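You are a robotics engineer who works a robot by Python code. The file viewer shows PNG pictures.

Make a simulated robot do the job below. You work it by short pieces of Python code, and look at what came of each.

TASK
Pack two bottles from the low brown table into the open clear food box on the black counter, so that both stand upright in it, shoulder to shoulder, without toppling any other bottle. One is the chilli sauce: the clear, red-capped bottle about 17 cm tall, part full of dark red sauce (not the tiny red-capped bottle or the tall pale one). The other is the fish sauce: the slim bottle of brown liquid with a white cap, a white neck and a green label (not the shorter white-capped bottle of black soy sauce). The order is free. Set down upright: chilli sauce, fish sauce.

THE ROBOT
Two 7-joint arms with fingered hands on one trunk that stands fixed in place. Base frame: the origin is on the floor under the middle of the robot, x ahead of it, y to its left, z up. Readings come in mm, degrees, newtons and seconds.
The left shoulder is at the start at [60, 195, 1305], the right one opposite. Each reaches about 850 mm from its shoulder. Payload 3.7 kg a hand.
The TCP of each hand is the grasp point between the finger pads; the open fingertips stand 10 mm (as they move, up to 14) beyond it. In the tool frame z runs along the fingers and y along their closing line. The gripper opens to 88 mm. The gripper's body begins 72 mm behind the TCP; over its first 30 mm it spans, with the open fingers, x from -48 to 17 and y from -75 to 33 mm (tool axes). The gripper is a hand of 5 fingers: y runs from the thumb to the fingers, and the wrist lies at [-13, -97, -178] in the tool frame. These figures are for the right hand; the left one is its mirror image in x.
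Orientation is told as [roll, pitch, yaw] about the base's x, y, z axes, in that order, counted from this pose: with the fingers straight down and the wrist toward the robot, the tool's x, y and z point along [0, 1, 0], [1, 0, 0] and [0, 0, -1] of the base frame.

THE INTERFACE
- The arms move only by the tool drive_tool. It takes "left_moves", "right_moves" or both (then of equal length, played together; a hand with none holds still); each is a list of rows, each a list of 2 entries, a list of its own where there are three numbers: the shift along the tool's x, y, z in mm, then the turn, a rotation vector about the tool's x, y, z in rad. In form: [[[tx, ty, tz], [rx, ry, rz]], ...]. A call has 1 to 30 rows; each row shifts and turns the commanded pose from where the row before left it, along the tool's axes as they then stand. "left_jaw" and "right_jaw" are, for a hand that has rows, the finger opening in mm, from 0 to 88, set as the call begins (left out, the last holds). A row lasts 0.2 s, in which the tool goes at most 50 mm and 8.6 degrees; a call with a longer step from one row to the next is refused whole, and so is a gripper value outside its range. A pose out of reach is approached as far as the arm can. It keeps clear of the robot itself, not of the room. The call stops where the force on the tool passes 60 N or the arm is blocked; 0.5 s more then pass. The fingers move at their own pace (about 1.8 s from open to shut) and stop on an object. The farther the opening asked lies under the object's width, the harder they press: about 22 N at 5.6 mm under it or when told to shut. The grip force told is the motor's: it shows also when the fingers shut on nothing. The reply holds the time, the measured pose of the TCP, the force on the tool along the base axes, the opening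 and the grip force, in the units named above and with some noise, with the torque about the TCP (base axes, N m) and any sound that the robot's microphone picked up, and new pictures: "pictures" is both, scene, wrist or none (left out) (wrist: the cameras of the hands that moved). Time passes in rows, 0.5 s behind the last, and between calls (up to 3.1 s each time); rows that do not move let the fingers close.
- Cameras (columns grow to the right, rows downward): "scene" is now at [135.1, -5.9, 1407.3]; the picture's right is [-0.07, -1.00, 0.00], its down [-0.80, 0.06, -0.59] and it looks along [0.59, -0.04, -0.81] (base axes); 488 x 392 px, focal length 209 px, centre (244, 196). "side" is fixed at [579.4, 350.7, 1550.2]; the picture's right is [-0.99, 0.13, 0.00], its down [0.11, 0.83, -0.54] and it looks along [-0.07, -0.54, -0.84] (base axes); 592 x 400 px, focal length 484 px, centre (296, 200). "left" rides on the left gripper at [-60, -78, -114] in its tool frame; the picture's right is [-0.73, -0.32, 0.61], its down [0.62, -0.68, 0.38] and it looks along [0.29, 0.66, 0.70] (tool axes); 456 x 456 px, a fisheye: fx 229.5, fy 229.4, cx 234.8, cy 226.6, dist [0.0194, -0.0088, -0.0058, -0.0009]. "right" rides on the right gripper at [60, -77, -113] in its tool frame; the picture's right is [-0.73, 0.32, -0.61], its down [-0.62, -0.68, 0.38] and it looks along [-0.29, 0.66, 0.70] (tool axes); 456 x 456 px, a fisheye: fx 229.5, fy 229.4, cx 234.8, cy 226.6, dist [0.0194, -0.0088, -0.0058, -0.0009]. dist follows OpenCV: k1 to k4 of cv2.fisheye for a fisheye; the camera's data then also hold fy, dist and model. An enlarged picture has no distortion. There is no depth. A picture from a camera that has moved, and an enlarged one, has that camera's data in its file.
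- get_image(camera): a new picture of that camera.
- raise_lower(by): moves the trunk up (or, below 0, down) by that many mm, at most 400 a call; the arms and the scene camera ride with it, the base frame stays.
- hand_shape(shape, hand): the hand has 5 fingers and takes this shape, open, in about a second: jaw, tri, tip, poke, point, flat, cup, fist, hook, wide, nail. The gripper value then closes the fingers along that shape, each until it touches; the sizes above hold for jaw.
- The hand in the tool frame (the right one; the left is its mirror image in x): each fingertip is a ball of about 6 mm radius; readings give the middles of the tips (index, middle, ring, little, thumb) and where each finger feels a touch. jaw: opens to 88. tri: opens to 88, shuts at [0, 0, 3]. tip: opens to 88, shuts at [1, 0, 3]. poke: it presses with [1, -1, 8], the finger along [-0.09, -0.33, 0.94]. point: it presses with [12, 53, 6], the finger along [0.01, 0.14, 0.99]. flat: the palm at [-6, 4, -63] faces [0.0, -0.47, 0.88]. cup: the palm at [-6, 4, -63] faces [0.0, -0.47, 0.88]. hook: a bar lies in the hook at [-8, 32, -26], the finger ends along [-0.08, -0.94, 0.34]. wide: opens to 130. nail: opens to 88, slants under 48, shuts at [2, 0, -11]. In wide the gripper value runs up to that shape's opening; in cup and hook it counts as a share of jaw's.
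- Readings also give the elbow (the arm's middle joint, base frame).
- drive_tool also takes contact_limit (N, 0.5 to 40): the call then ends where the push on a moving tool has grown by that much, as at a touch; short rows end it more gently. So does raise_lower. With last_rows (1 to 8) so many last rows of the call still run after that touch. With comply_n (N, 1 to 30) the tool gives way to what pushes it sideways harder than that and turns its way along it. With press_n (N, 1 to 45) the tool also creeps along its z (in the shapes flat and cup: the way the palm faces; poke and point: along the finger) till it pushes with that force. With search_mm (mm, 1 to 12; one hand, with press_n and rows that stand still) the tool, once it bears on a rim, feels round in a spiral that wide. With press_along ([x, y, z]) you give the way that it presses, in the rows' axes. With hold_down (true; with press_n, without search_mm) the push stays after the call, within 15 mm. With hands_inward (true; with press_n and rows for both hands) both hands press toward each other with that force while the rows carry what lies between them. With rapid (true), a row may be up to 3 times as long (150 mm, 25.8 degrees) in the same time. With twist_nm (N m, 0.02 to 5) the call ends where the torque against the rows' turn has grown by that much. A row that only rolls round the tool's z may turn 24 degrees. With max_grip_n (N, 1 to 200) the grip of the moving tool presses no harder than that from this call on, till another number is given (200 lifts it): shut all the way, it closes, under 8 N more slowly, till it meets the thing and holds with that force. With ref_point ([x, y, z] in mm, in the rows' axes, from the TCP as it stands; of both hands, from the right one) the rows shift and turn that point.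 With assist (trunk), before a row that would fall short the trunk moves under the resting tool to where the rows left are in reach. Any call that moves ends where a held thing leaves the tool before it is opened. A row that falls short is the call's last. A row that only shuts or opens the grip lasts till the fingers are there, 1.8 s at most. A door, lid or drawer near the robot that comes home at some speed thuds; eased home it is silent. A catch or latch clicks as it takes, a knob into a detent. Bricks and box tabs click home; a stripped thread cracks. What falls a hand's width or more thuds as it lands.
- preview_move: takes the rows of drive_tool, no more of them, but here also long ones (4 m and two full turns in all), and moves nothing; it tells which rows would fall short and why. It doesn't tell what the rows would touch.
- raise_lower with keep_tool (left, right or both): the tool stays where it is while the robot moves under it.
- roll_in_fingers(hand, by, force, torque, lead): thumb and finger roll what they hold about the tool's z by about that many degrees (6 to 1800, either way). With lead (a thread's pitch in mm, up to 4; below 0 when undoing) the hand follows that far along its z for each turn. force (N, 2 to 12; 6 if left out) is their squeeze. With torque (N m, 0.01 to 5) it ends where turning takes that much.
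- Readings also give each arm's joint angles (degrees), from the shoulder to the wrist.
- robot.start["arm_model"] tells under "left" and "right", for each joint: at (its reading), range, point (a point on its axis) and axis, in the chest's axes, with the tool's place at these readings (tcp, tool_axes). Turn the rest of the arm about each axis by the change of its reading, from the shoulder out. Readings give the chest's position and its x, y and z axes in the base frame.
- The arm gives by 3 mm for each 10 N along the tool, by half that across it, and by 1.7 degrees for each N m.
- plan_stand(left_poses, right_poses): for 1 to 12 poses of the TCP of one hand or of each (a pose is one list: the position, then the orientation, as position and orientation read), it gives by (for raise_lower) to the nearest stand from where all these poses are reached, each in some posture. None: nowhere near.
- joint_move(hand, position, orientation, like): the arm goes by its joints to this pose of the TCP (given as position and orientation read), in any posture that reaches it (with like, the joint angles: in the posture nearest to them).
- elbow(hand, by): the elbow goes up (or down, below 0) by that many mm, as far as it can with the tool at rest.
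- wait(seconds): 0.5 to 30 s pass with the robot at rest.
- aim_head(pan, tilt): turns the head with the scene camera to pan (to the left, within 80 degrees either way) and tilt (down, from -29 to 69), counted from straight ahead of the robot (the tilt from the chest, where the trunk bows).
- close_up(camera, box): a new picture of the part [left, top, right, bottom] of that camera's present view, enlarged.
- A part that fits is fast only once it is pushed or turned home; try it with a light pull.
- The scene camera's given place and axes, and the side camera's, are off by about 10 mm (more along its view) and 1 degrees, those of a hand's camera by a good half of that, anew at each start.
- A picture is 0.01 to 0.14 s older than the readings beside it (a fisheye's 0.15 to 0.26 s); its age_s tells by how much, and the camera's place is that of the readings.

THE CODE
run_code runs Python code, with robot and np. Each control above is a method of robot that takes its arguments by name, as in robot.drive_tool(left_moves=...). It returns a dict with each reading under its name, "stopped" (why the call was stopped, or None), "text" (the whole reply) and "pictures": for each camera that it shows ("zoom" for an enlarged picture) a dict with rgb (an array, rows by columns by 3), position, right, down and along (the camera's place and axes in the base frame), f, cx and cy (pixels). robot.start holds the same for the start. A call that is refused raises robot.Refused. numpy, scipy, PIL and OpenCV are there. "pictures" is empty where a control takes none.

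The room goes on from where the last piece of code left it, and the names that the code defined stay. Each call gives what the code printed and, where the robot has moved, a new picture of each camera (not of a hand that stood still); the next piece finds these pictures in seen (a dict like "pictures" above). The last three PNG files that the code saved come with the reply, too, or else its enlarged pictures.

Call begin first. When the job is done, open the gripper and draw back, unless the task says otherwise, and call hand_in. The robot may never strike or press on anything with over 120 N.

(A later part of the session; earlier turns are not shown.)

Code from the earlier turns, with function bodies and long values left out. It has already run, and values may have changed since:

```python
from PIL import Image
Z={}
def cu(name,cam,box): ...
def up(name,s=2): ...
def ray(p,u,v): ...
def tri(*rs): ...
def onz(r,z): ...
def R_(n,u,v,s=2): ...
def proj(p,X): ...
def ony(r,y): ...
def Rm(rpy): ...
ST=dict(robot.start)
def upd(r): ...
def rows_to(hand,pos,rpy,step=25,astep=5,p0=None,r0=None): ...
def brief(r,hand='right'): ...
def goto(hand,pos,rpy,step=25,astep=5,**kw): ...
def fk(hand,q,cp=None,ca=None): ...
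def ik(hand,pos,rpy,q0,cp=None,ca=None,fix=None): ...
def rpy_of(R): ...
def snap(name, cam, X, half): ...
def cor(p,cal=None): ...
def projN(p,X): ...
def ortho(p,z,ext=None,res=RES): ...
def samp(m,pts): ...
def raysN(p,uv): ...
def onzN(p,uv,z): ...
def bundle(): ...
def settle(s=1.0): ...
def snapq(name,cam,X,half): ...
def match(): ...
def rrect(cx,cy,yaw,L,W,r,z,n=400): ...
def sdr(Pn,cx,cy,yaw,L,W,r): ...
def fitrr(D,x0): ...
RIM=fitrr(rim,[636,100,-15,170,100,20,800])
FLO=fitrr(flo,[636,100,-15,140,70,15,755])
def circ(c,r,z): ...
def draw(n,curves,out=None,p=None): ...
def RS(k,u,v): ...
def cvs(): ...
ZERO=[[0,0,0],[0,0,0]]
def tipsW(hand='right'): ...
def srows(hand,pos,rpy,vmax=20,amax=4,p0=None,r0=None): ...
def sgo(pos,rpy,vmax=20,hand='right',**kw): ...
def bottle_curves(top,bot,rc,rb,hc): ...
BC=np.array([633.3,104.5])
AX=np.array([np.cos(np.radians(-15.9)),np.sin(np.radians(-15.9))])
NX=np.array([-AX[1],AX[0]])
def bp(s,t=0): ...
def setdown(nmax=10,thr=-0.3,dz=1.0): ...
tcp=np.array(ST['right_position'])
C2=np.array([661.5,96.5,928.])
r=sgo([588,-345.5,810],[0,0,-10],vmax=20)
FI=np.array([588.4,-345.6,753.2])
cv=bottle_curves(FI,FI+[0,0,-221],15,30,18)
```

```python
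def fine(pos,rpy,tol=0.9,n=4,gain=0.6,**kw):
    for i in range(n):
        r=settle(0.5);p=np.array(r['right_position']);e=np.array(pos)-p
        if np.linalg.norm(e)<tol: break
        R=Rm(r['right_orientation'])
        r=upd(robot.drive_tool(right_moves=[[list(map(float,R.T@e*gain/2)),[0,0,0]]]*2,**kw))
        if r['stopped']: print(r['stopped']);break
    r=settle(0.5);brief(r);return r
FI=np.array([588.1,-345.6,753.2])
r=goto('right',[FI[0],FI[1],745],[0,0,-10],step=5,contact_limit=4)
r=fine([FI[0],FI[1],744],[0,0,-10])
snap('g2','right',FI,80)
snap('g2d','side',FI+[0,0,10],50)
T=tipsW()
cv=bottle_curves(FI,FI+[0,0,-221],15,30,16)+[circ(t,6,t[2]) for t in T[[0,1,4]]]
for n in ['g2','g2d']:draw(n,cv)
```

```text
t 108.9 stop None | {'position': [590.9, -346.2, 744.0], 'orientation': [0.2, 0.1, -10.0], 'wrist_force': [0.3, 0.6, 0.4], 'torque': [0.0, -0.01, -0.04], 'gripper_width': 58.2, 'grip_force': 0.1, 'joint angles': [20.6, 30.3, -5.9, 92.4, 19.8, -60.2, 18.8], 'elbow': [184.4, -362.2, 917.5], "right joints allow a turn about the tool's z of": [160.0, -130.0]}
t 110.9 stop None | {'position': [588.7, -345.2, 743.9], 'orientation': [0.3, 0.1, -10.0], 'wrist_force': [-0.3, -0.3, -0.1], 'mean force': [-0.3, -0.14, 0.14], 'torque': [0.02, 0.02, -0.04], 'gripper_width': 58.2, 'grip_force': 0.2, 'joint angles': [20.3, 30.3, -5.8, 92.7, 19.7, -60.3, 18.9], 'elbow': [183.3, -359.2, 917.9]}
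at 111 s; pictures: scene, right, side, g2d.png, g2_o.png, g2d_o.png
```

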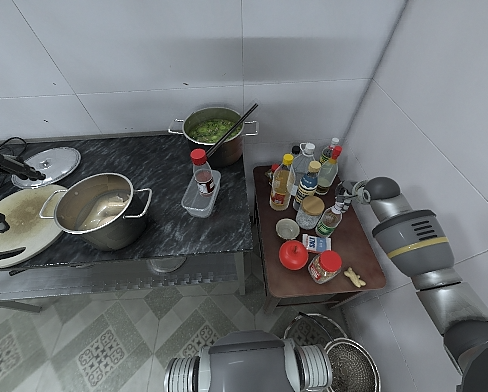

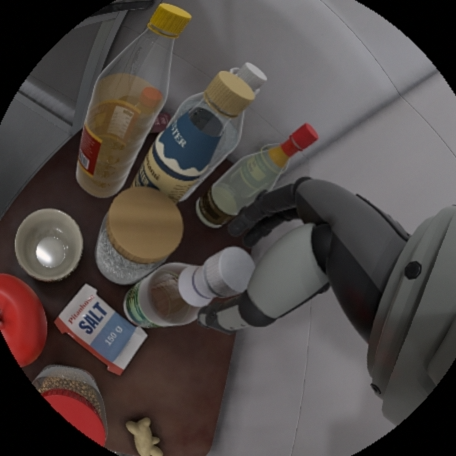

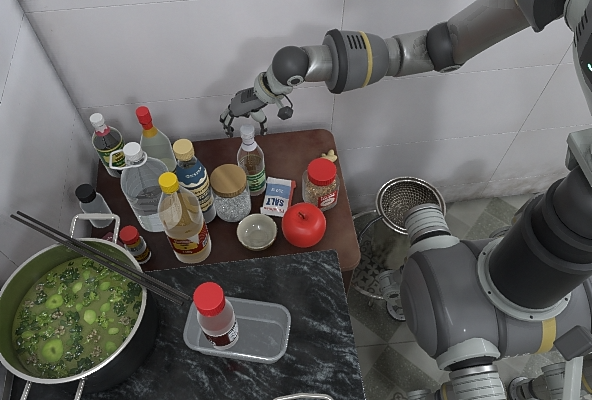

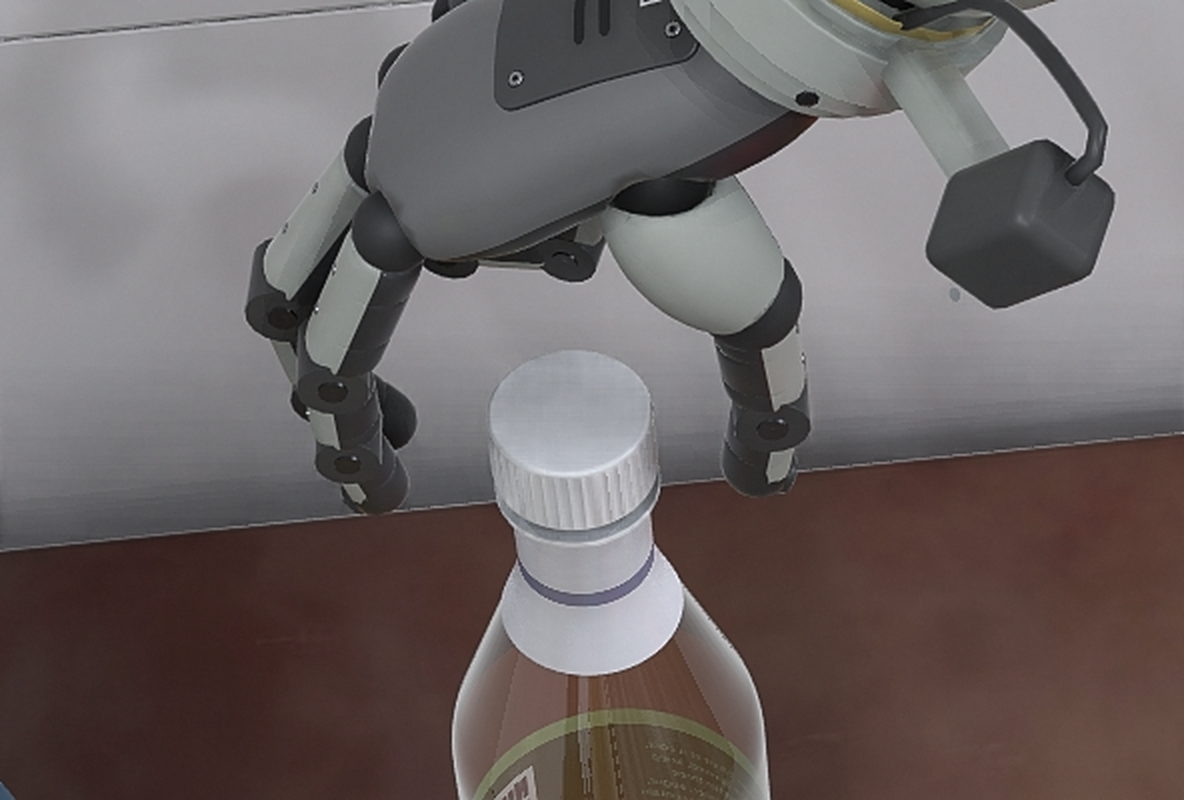

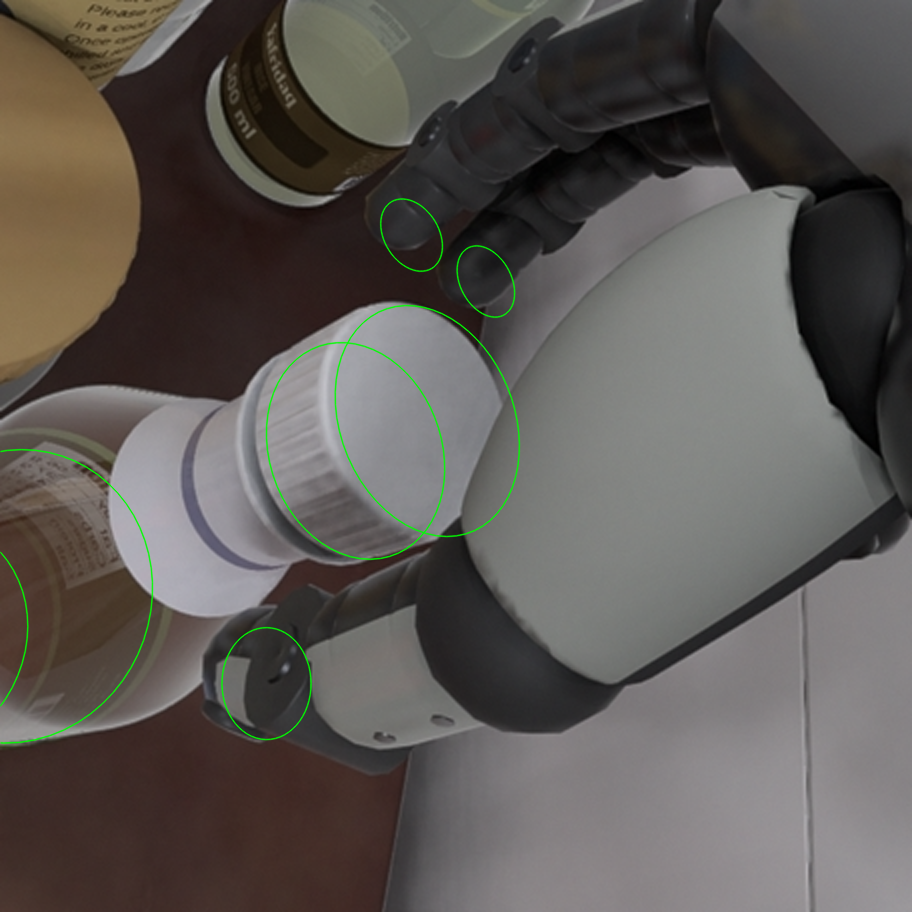

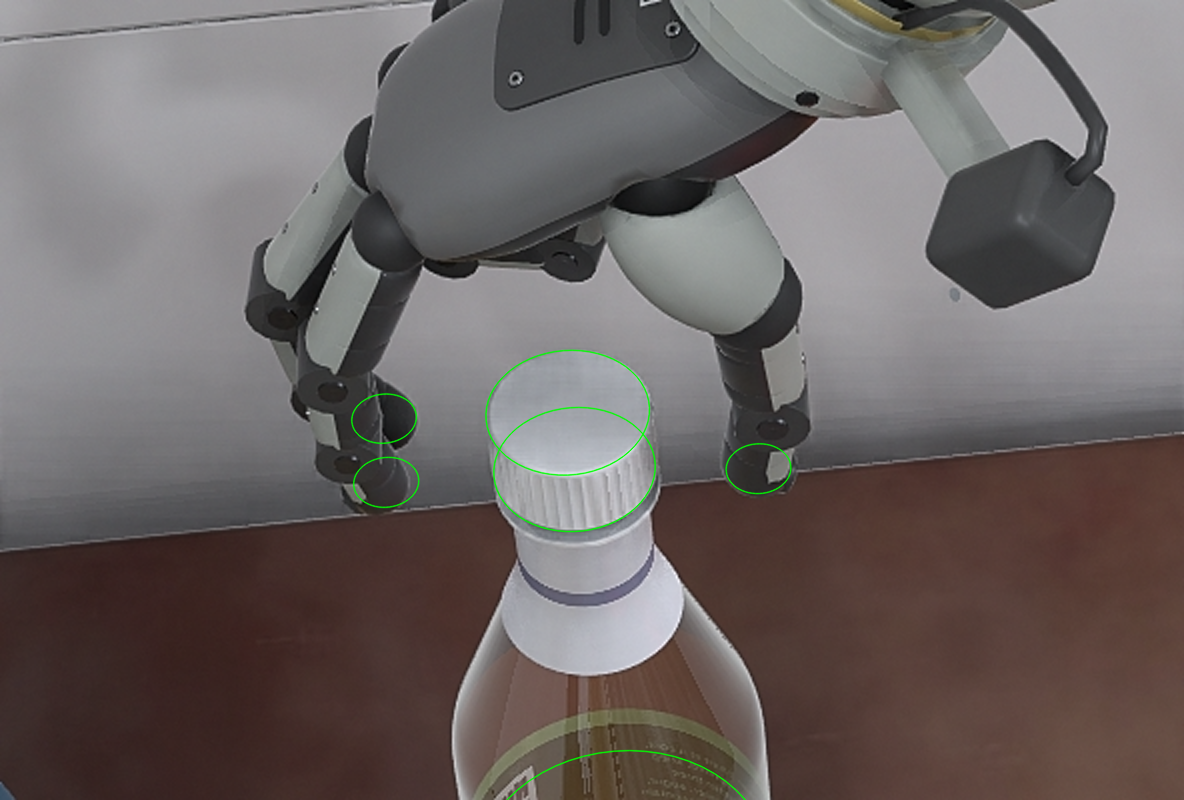

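```python
r=upd(robot.drive_tool(right_moves=[ZERO],right_jaw=38));brief(r)
r=upd(robot.drive_tool(right_moves=[ZERO]*5,right_jaw=0,max_grip_n=6));brief(r);print(r['right_fingertips'],r.get('right_touch'))
r=upd(robot.drive_tool(right_moves=[ZERO]*5,right_jaw=0,max_grip_n=25));brief(r);print(r['right_fingertips'],r.get('right_touch'))
G_FI=np.array(ST['right_position'])
snap('g3','right',G_FI+[0,0,-30],75)
t=r.get('right_touch')
if t and t[0] and t[1] and t[4]:
    r=upd(robot.drive_tool(right_moves=[[[0,0,-2],[0,0,0]]]*8))
    r=settle(1.5);brief(r);print(r['right_fingertips'],r.get('right_touch'))
    snap('g4','right',np.array(ST['right_position'])+[0,0,-30],75)
    snap('g4d','side',FI+[0,0,20],50)
```

```text
t 112.4 stop None | {'position': [588.7, -345.2, 743.9], 'orientation': [0.3, 0.1, -10.0], 'wrist_force': [0.7, 0.4, 0.4], 'mean force': [0.02, -0.04, 0.16], 'torque': [0.01, 0.0, -0.02], 'gripper_width': 37.3, 'grip_force': 0.0, 'joint angles': [20.3, 30.3, -5.8, 92.7, 19.7, -60.3, 18.9], 'elbow': [183.3, -359.2, 917.9], "right joints allow a turn about the tool's z of": [170.0, -140.0]}
t 114.0 stop None | {'position': [588.6, -345.1, 744.0], 'orientation': [0.3, 0.1, -10.0], 'wrist_force': [0.0, 0.6, 0.4], 'mean force': [-0.25, 0.14, 0.0], 'torque': [0.0, 0.01, -0.01], 'gripper_width': 22.5, 'grip_force': 3.9, 'joint angles': [20.3, 30.3, -5.8, 92.7, 19.7, -60.3, 18.9], 'elbow': [184.5, -362.2, 914.8], "right joints allow a turn about the tool's z of": [170.0, -140.0]}
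[[6.8, 16.7, 4.3], [-8.3, 17.8, 3.8], [-19.9, -6.3, -51.5], [-30.1, -7.5, -56.4], [-0.3, -19.4, 3.1]] [[4.8, 12.7, 2.5], [-6.2, 13.9, 3.1], None, None, [-0.6, -16.9, 3.2]]
t 115.1 stop None | {'position': [588.7, -345.1, 744.0], 'orientation': [0.3, 0.1, -10.0], 'wrist_force': [-0.8, -0.1, 0.0], 'mean force': [-0.3, 0.26, 0.01], 'torque': [0.01, -0.04, -0.01], 'gripper_width': 20.0, 'grip_force': 15.3, 'joint angles': [20.3, 30.3, -5.8, 92.7, 19.7, -60.2, 18.9], 'elbow': [184.5, -362.2, 914.8], "right joints allow a turn about the tool's z of": [170.0, -140.0]}
[[7.2, 15.1, 3.7], [-8.1, 16.2, 2.4], [-21.5, -3.6, -54.8], [-30.3, -5.0, -59.2], [0.3, -18.8, 3.6]] [[4.8, 12.0, 3.8], [-6.5, 14.2, 3.2], None, None, [-1.3, -15.5, 3.0]]
t 118.7 stop None | {'position': [588.5, -343.3, 761.9], 'orientation': [0.3, 0.1, -10.0], 'wrist_force': [-0.1, 0.2, -3.0], 'mean force': [-0.18, -0.21, -3.63], 'torque': [0.0, -0.01, 0.03], 'gripper_width': 17.7, 'grip_force': 21.8, 'joint angles': [20.3, 31.2, -5.2, 95.8, 20.4, -63.2, 19.5], 'elbow': [181.3, -362.8, 921.6]}
[[8.1, 14.1, 2.5], [-7.4, 16.6, 3.2], [-21.3, -4.0, -54.7], [-30.4, -4.3, -60.3], [1.5, -19.0, 2.5]] [[5.8, 12.6, 3.2], [-5.9, 13.9, 2.9], None, None, [-0.3, -14.9, 3.7]]
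at 119 s; pictures: scene, right, side, g3.png, g4.png, g4d.png
```

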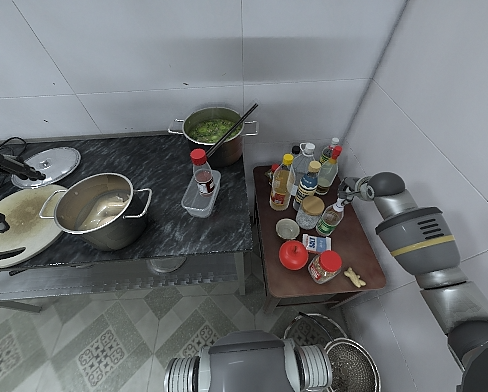

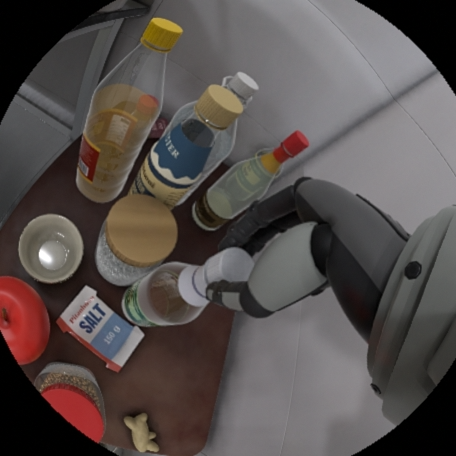

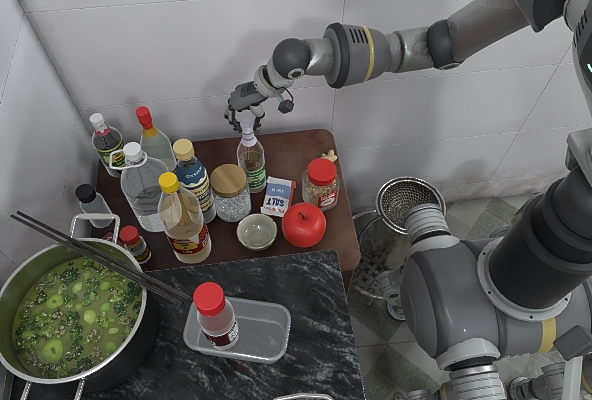

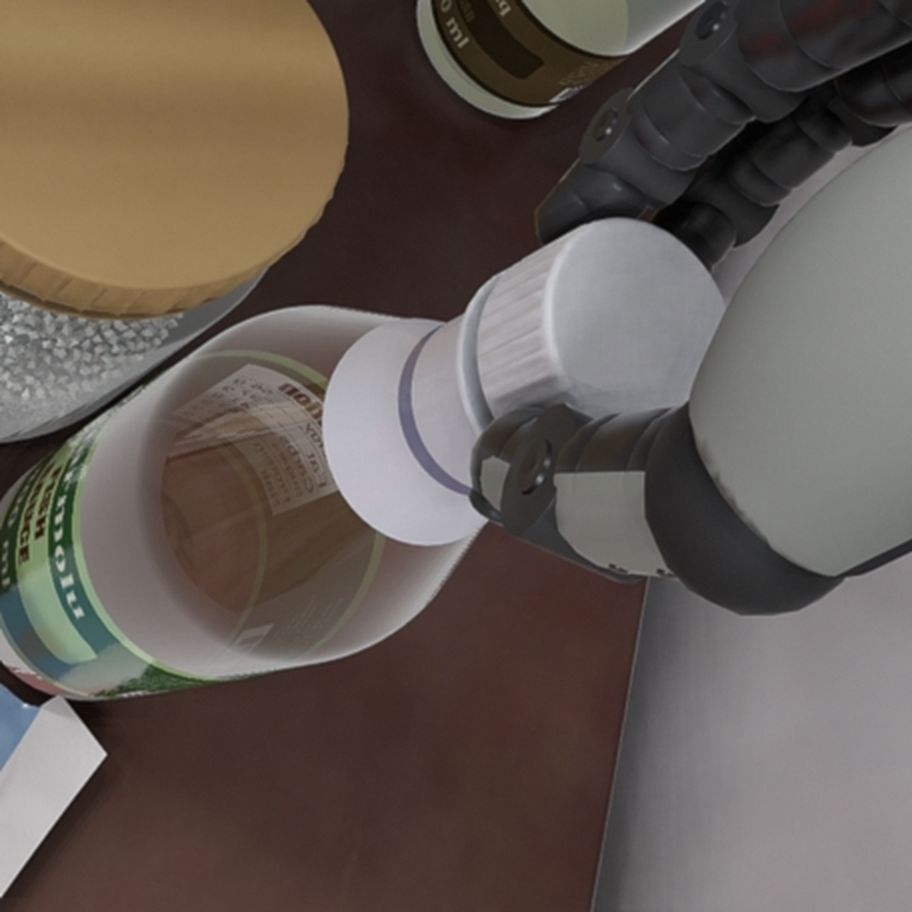

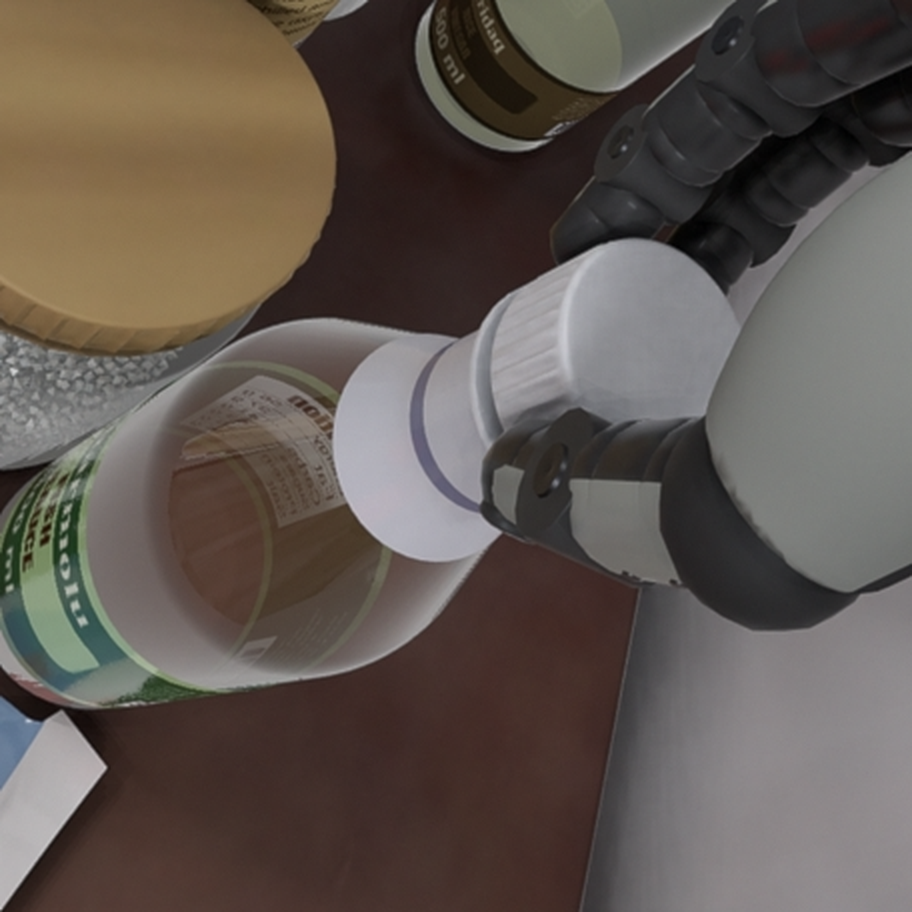

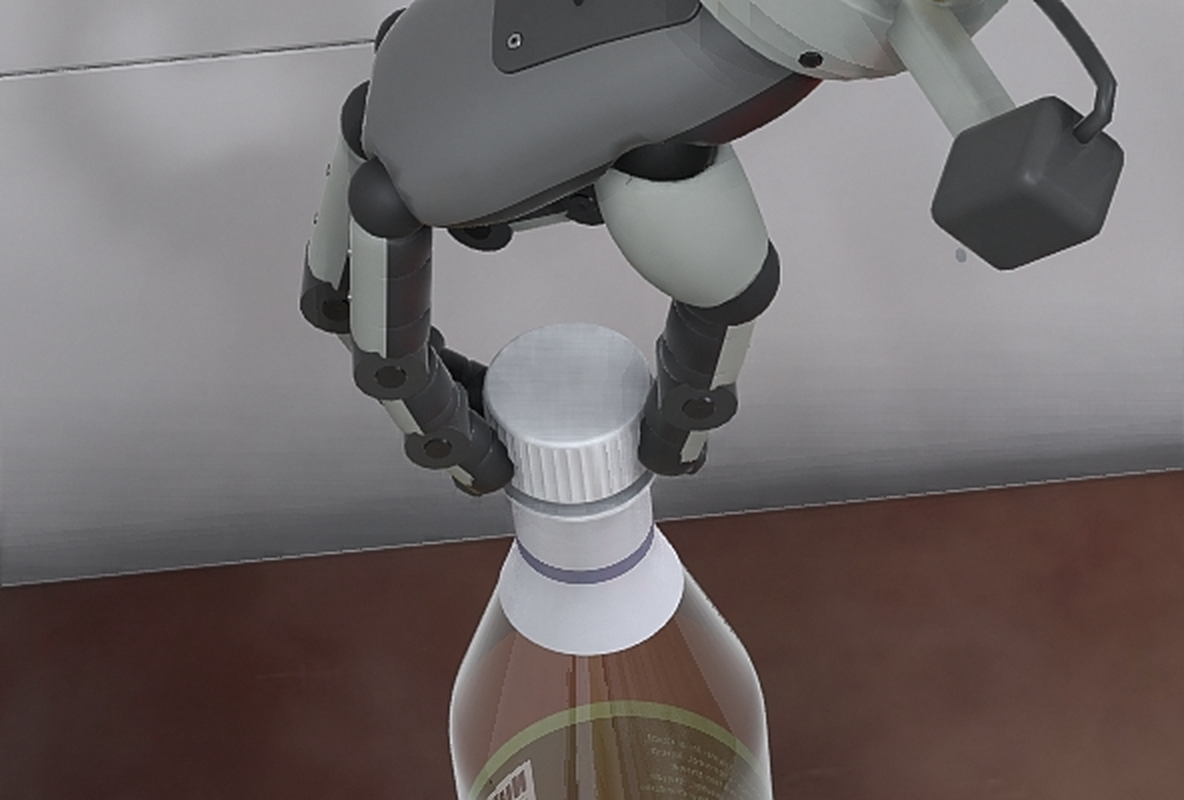

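```python
def inhand(name):
    r=robot.close_up(camera='right',box=[115,220,275,350]);z=dict(r['pictures']['zoom']);z['cam']='right';Z[name]=z;return z
a=inhand('h0')
r=sgo([588,-345,900],[0,0,-10],vmax=15)
r=settle(1.0);brief(r)
b=inhand('h1')
Image.fromarray(np.hstack([a['rgb'],b['rgb']])).save('h01.png')
rows=srows('right',[610,-290,1000],[0,0,-5])+srows('right',[612,-150,1045],[0,0,5],p0=[610,-290,1000],r0=[0,0,-5])
print(len(rows),robot.preview_move(right_moves=rows[:30])['text'])
```

```text
t 125.2 stop None | {'position': [588.1, -346.1, 898.8], 'orientation': [-0.4, -0.2, -10.0], 'wrist_force': [0.5, 0.3, -3.7], 'torque': [0.0, 0.0, -0.02], 'gripper_width': 17.6, 'grip_force': 22.1, 'joint angles': [27.8, 37.0, -1.6, 110.4, 27.1, -84.5, 21.9], 'elbow': [214.9, -391.9, 948.1], "right joints allow a turn about the tool's z of": [210.0, -200.0]}
  touch [[5.5, 11.1, 2.8], [-6.5, 13.7, 2.6], None, None, [-0.6, -15.3, 3.0]]
t 126.2 stop None | {'position': [588.1, -346.1, 898.5], 'orientation': [-0.4, -0.2, -10.0], 'wrist_force': [0.4, 0.7, -3.7], 'mean force': [0.16, -0.29, -3.74], 'torque': [0.0, -0.01, -0.03], 'gripper_width': 17.6, 'grip_force': 22.3, 'joint angles': [27.8, 37.0, -1.6, 110.4, 27.1, -84.5, 21.9], 'elbow': [214.9, -391.9, 948.1]}
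21 every row is in reach
right fingertips at the last pose, as now bent (base frame): [[625.0, -141.0, 1043.0], [629.0, -156.0, 1043.0], [609.0, -171.0, 1101.0], [610.0, -181.0, 1106.0], [594.0, -151.0, 1043.0]]
at 126 s; pictures: scene, right, side, h01.png
```

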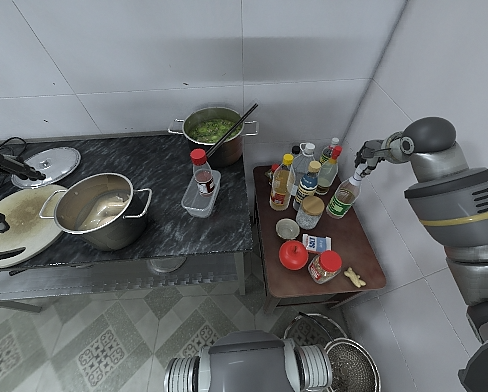

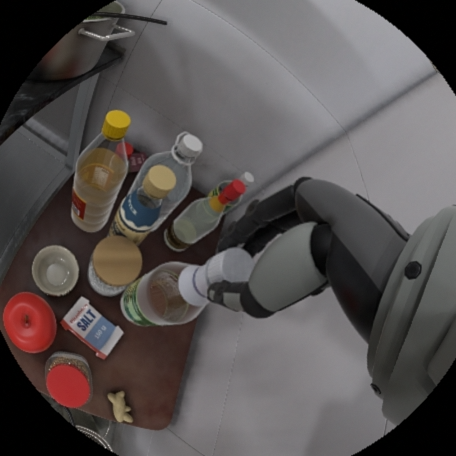

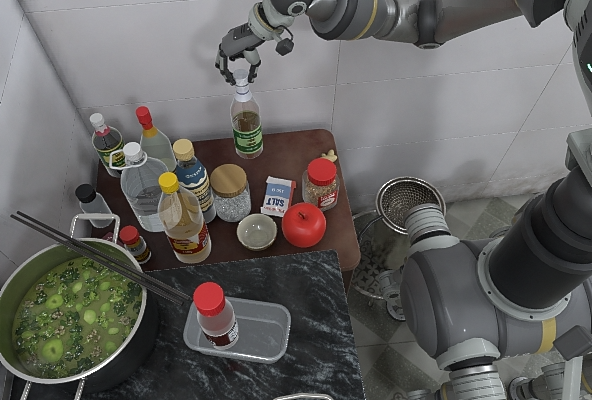

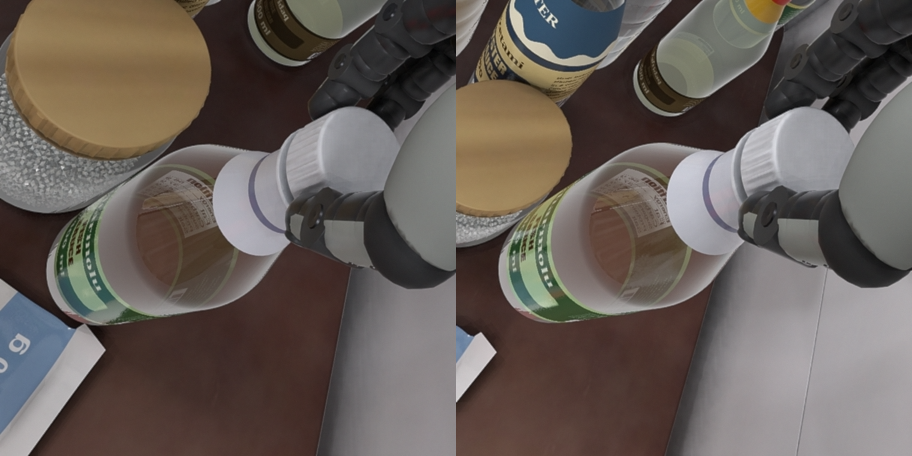

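```python
r=sgo([610,-290,1000],[0,0,-5],vmax=20)
r=sgo([612,-150,1048],[0,0,5],vmax=22)
r=sgo([585,30,1048],[0,0,25],vmax=22)
r=sgo([*bp(-44),1045],[0,0,30],vmax=15)
r=settle(1.0);brief(r)
b=inhand('h2')
tcp=np.array(ST['right_position']);print('s,t',(tcp[:2]-BC)@AX,(tcp[:2]-BC)@NX)
snap('i1','right',tcp+[10,0,-140],80)
snap('i1d','side',tcp+[15,0,-140],110)
snap('i1s','scene',tcp+[15,0,-150],60)
cv=bottle_curves(tcp+[0,0,8],tcp+[0,0,8-221],15,30,16)+[rrect(*RIM),rrect(*FLO)]
for n in ['i1','i1d','i1s']:draw(n,cv)
```

```text
t 128.4 stop None | {'position': [610.8, -288.9, 1000.5], 'orientation': [0.1, -0.2, -5.1], 'wrist_force': [0.4, -0.3, -4.0], 'torque': [0.0, -0.03, 0.0], 'gripper_width': 17.6, 'grip_force': 22.1, 'joint angles': [45.6, 34.6, -8.2, 113.2, 30.7, -100.4, 23.3], 'elbow': [291.3, -380.7, 981.1], "right joints allow a turn about the tool's z of": [130.0, -200.0]}
  touch [[5.8, 11.1, 2.9], [-7.0, 13.8, 3.4], None, None, [-1.3, -14.9, 3.0]]
t 131.0 stop None | {'position': [611.1, -150.2, 1047.9], 'orientation': [0.2, -0.1, 5.2], 'wrist_force': [-0.3, -0.1, -3.2], 'torque': [0.04, 0.0, 0.01], 'gripper_width': 18.7, 'grip_force': 21.9, 'joint angles': [61.9, 28.5, -28.1, 115.0, 34.8, -106.6, 34.2], 'elbow': [363.3, -342.4, 1020.9], "right joints allow a turn about the tool's z of": [130.0, -210.0]}
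  touch [[3.1, 13.1, 3.4], [-7.4, 13.4, 3.6], None, None, [-0.6, -14.6, 2.5]]
t 133.8 stop None | {'position': [586.3, 30.0, 1047.1], 'orientation': [-0.3, 0.4, 24.7], 'wrist_force': [0.2, 0.8, -2.9], 'torque': [0.02, -0.01, -0.02], 'gripper_width': 18.7, 'grip_force': 21.8, 'joint angles': [72.2, 14.0, -47.8, 109.3, 37.5, -101.3, 37.8], 'elbow': [414.6, -253.9, 1044.3], "right joints allow a turn about the tool's z of": [150.0, -200.0]}
  touch [[4.0, 12.3, 2.6], [-7.2, 14.5, 2.7], None, None, [-1.1, -15.7, 2.1]]
t 135.9 stop None | {'position': [590.9, 115.4, 1045.0], 'orientation': [0.5, 0.1, 30.0], 'wrist_force': [-0.1, 0.2, -4.5], 'torque': [-0.01, -0.01, -0.01], 'gripper_width': 18.7, 'grip_force': 22.1, 'joint angles': [81.9, 7.6, -60.4, 98.3, 42.5, -91.2, 42.9], 'elbow': [437.4, -212.1, 1088.7], "right joints allow a turn about the tool's z of": [130.0, -130.0]}
  touch [[3.9, 12.2, 2.5], [-6.9, 13.8, 3.1], None, None, [-2.1, -15.3, 1.6]]
t 136.9 stop None | {'position': [591.0, 115.0, 1045.2], 'orientation': [0.5, 0.0, 30.0], 'wrist_force': [0.8, 0.0, -3.3], 'mean force': [-0.02, -0.33, -3.66], 'torque': [0.04, -0.01, -0.01], 'gripper_width': 18.8, 'grip_force': 21.5, 'joint angles': [81.9, 7.6, -60.4, 98.3, 42.4, -91.2, 42.9], 'elbow': [437.4, -212.1, 1088.7]}
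s,t -43.558229190202134 -1.4901912004231614
at 137 s; pictures: scene, right, side, i1_o.png, i1d_o.png, i1s_o.png
```

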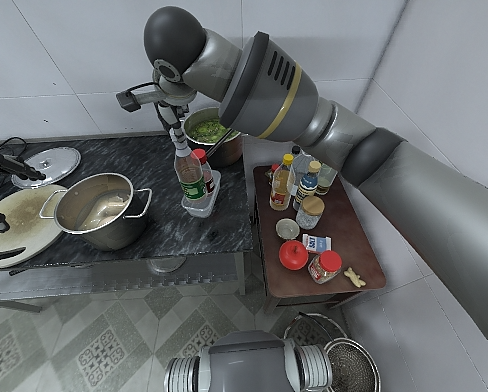

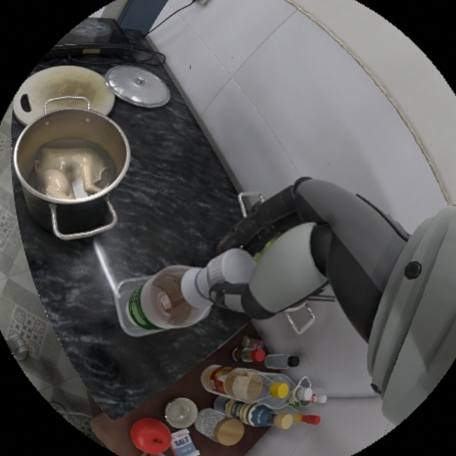

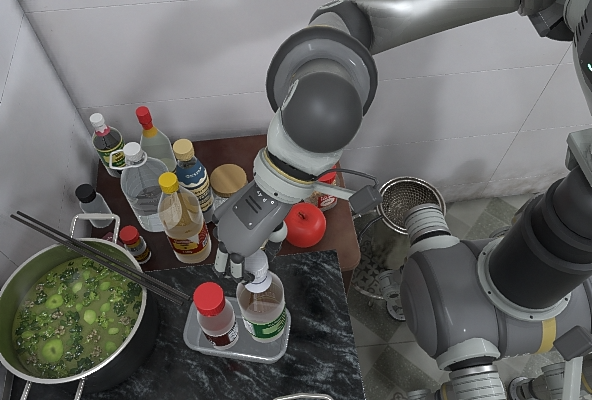

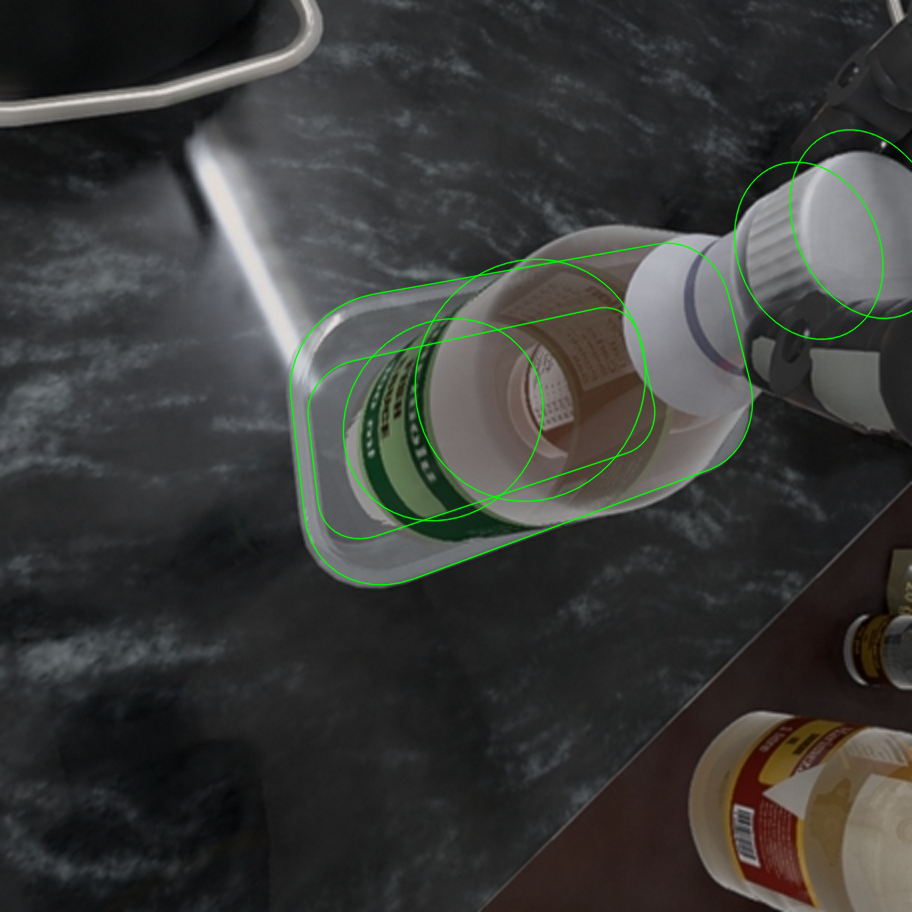

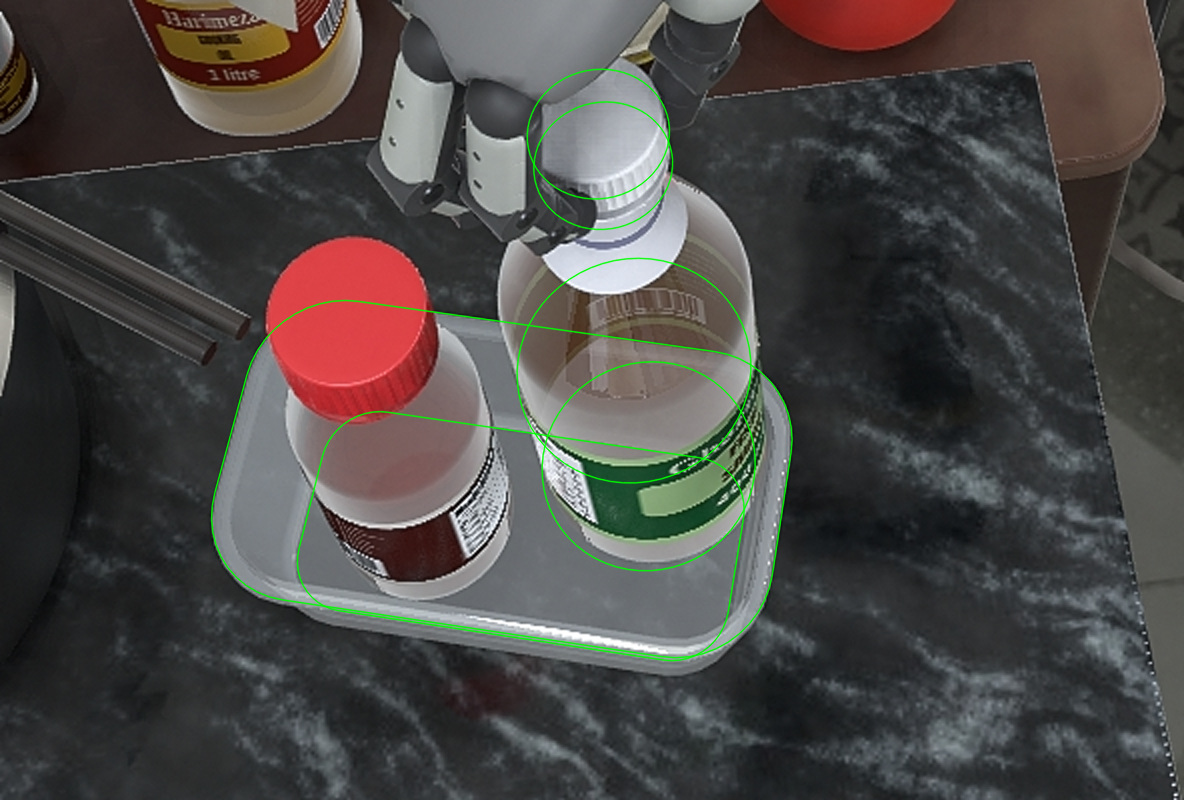

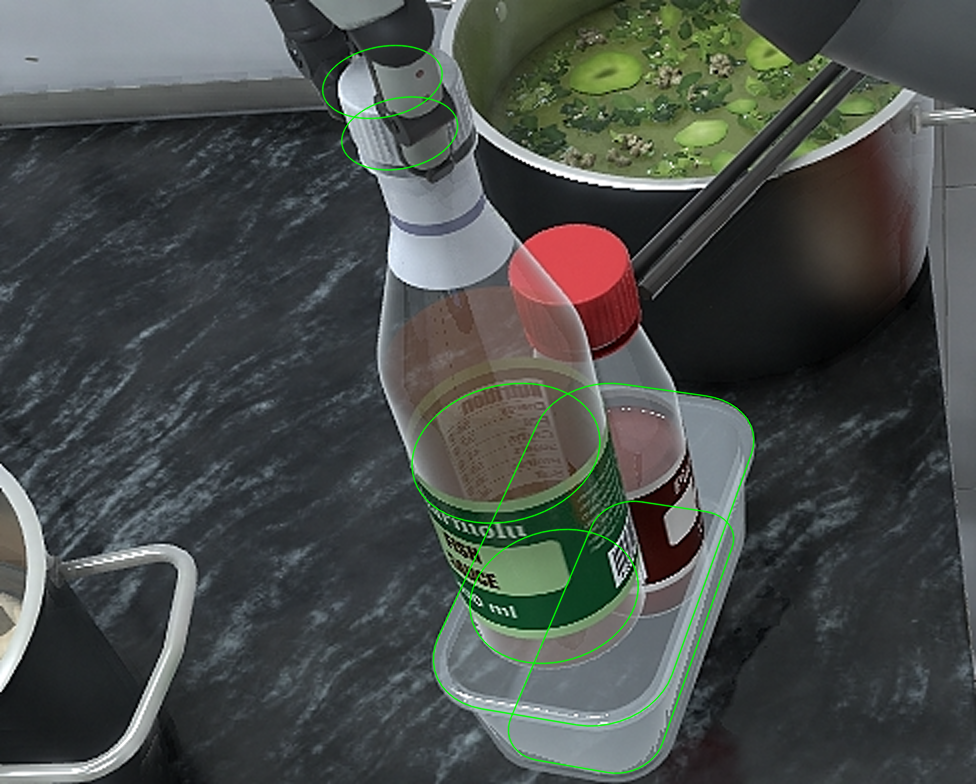

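```python
OFF=np.array([-2,-2.5])
def st():
    p=np.array(ST['right_position'][:2])+OFF-BC;print('bottle s,t',round(p@AX,1),round(p@NX,1),'z',ST['right_position'][2])
r=goto('right',[*(bp(-35)-OFF),1035],[0,0,30],step=3)
r=fine([*(bp(-34.5)-OFF),1035],[0,0,30],tol=1.2);st()
r=upd(robot.drive_tool(right_moves=rows_to('right',[*ST['right_position'][:2],1000],ST['right_orientation'],step=4),contact_limit=3));brief(r);st()
if not r['stopped']:
    r=goto('right',[*(bp(-34)-OFF),979],ST['right_orientation'],step=3,contact_limit=3)
brief(settle());st()
def look(tag,top,extra=[]):
    snap(tag,'right',top+[10,0,-150],80)
    snap(tag+'d','side',top+[25,0,-130],85)
    snap(tag+'s','scene',top+[25,0,-130],50)
    cv=bottle_curves(top,top+[0,0,-221],15,30,16)+[rrect(*RIM),rrect(*FLO),circ(C2,19.5,C2[2])]+extra
    for n in [tag,tag+'d',tag+'s']:draw(n,cv)
look('i2',np.array(ST['right_position'])+[*OFF,8])
```

```text
t 138.2 stop None | {'position': [600.3, 116.9, 1034.2], 'orientation': [-0.2, -0.3, 30.0], 'wrist_force': [-0.9, -0.7, -3.1], 'torque': [0.05, 0.03, 0.0], 'gripper_width': 18.2, 'grip_force': 22.2, 'joint angles': [81.6, 7.2, -61.2, 96.0, 41.4, -89.4, 41.7], 'elbow': [434.8, -210.7, 1084.6], "right joints allow a turn about the tool's z of": [120.0, -130.0]}
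t 143.2 stop None | {'position': [601.9, 117.8, 1035.0], 'orientation': [-0.2, -0.3, 30.0], 'wrist_force': [-1.5, 0.4, -4.0], 'mean force': [-0.07, -0.08, -3.67], 'torque': [0.02, -0.01, -0.03], 'gripper_width': 18.1, 'grip_force': 21.6, 'joint angles': [81.5, 7.2, -61.2, 95.7, 41.3, -89.2, 41.5], 'elbow': [435.0, -209.1, 1087.7]}
bottle s,t -35.1 1.2 z 1035.0
t 145.4 stop None | {'position': [602.5, 117.6, 998.7], 'orientation': [-0.2, -0.3, 30.0], 'wrist_force': [0.0, 0.6, -3.4], 'torque': [0.02, 0.0, -0.02], 'gripper_width': 17.8, 'grip_force': 22.2, 'joint angles': [78.1, 7.9, -63.1, 95.5, 38.4, -85.9, 41.5], 'elbow': [428.1, -216.0, 1065.2], "right joints allow a turn about the tool's z of": [120.0, -120.0]}
bottle s,t -34.4 1.2 z 998.7
t 147.3 stop None | {'position': [601.5, 115.6, 979.1], 'orientation': [-0.2, -0.3, 30.0], 'wrist_force': [-0.4, 0.2, -3.6], 'torque': [0.0, 0.0, 0.01], 'gripper_width': 17.8, 'grip_force': 22.3, 'joint angles': [76.8, 8.9, -64.8, 95.7, 37.5, -83.8, 42.1], 'elbow': [424.5, -221.2, 1058.0], "right joints allow a turn about the tool's z of": [120.0, -120.0]}
t 148.3 stop None | {'position': [601.4, 115.8, 979.4], 'orientation': [-0.2, -0.3, 30.0], 'wrist_force': [0.7, 0.2, -2.5], 'mean force': [0.1, -0.08, -3.6], 'torque': [0.01, -0.01, -0.02], 'gripper_width': 17.8, 'grip_force': 21.5, 'joint angles': [76.8, 8.9, -64.8, 95.7, 37.5, -83.8, 42.1], 'elbow': [424.5, -221.2, 1058.0]}
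bottle s,t -35.0 -0.8 z 979.4
at 148 s; pictures: scene, right, side, i2_o.png, i2d_o.png, i2s_o.png
```

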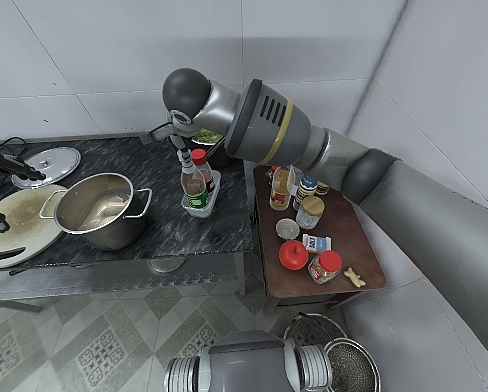

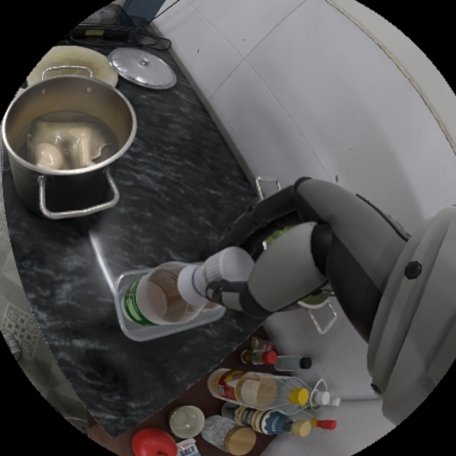

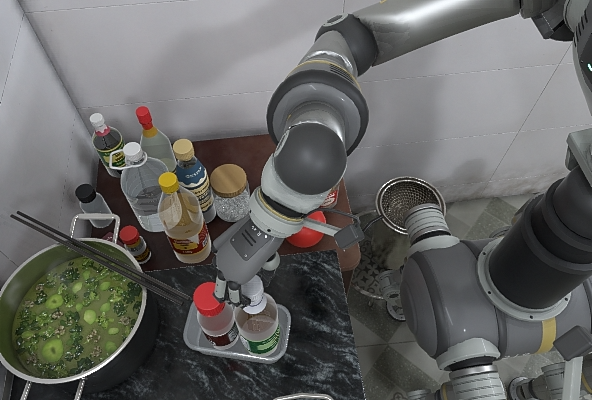

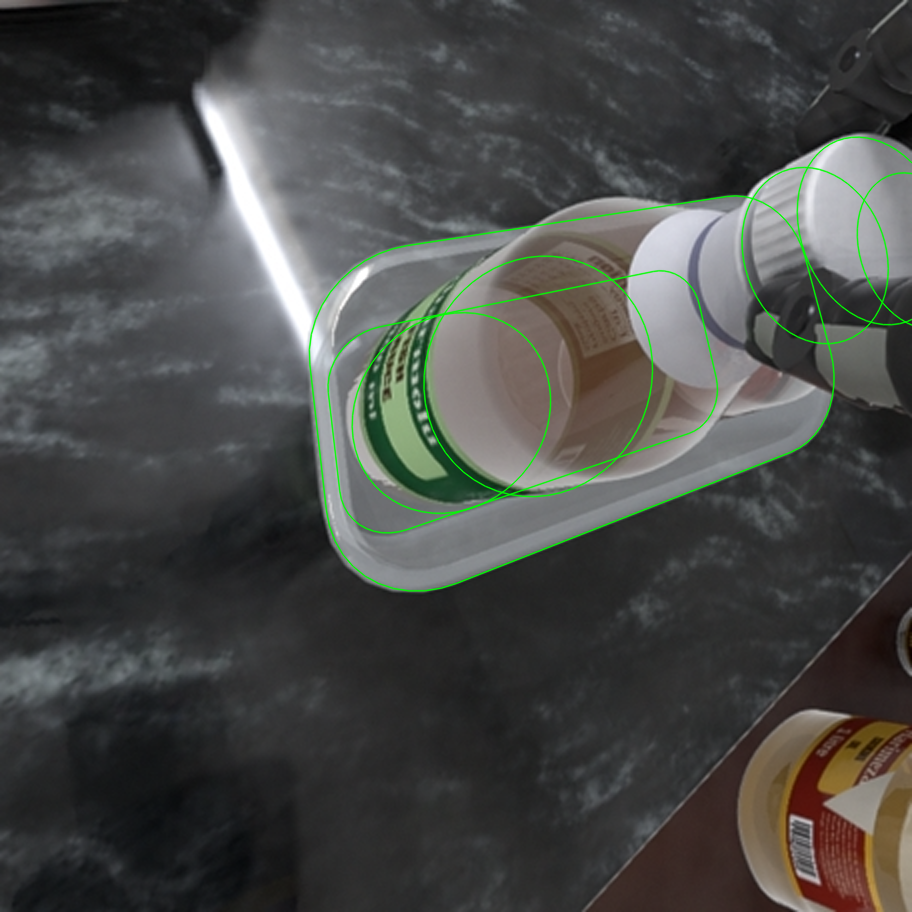

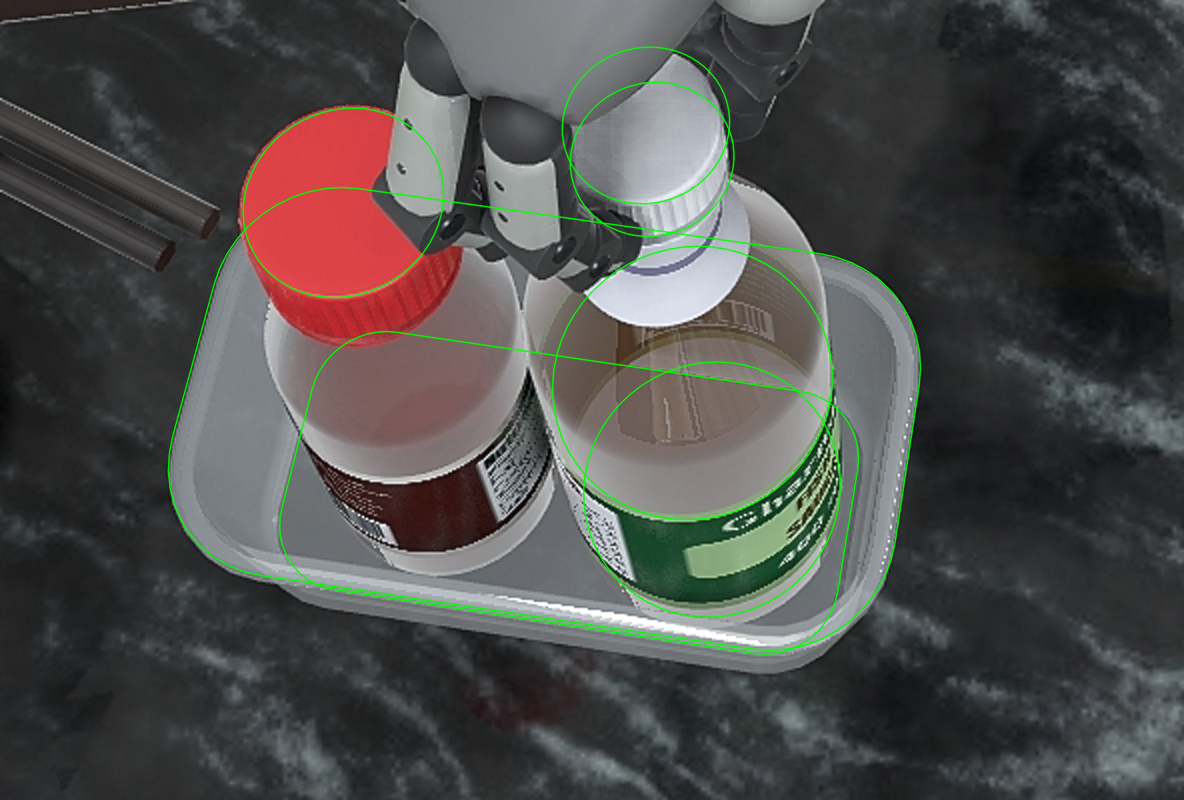

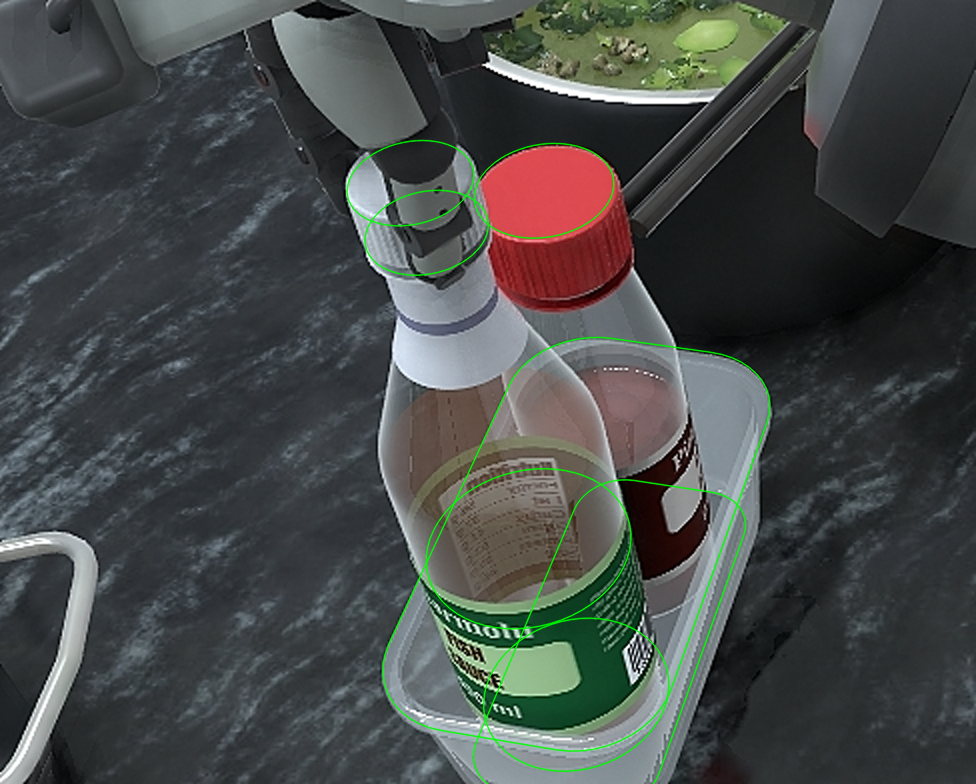

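```python
R=Rm(ST['right_orientation'])
d=np.array([*(AX*1.3-NX*0.25),-1.0])
for i in range(4):
    r=upd(robot.drive_tool(right_moves=[[list(map(float,R.T@d)),[0,0,0]]]+[ZERO]*4))
    print(r['right_position'],r['right_mean force'],r['right_torque']);st()
    if abs(r['right_mean force'][2]+3.65)>0.9: break
look('i3',np.array(ST['right_position'])+[*OFF,8])
```

```text
[602.9, 114.5, 977.9] [0.17, 0.03, -3.79] [0.0, -0.02, 0.01]
bottle s,t -33.2 -1.7 z 977.9
[605.0, 113.3, 977.8] [-0.44, 0.39, -3.58] [0.01, 0.0, 0.0]
bottle s,t -30.9 -2.2 z 977.8
[605.9, 113.1, 976.6] [0.01, 0.07, -3.73] [0.05, 0.03, 0.01]
bottle s,t -29.9 -2.2 z 976.6
[605.7, 111.7, 975.3] [0.27, 0.12, -3.52] [-0.02, 0.0, 0.01]
bottle s,t -29.8 -3.6 z 975.3
at 153 s; pictures: scene, right, side, i3_o.png, i3d_o.png, i3s_o.png
```

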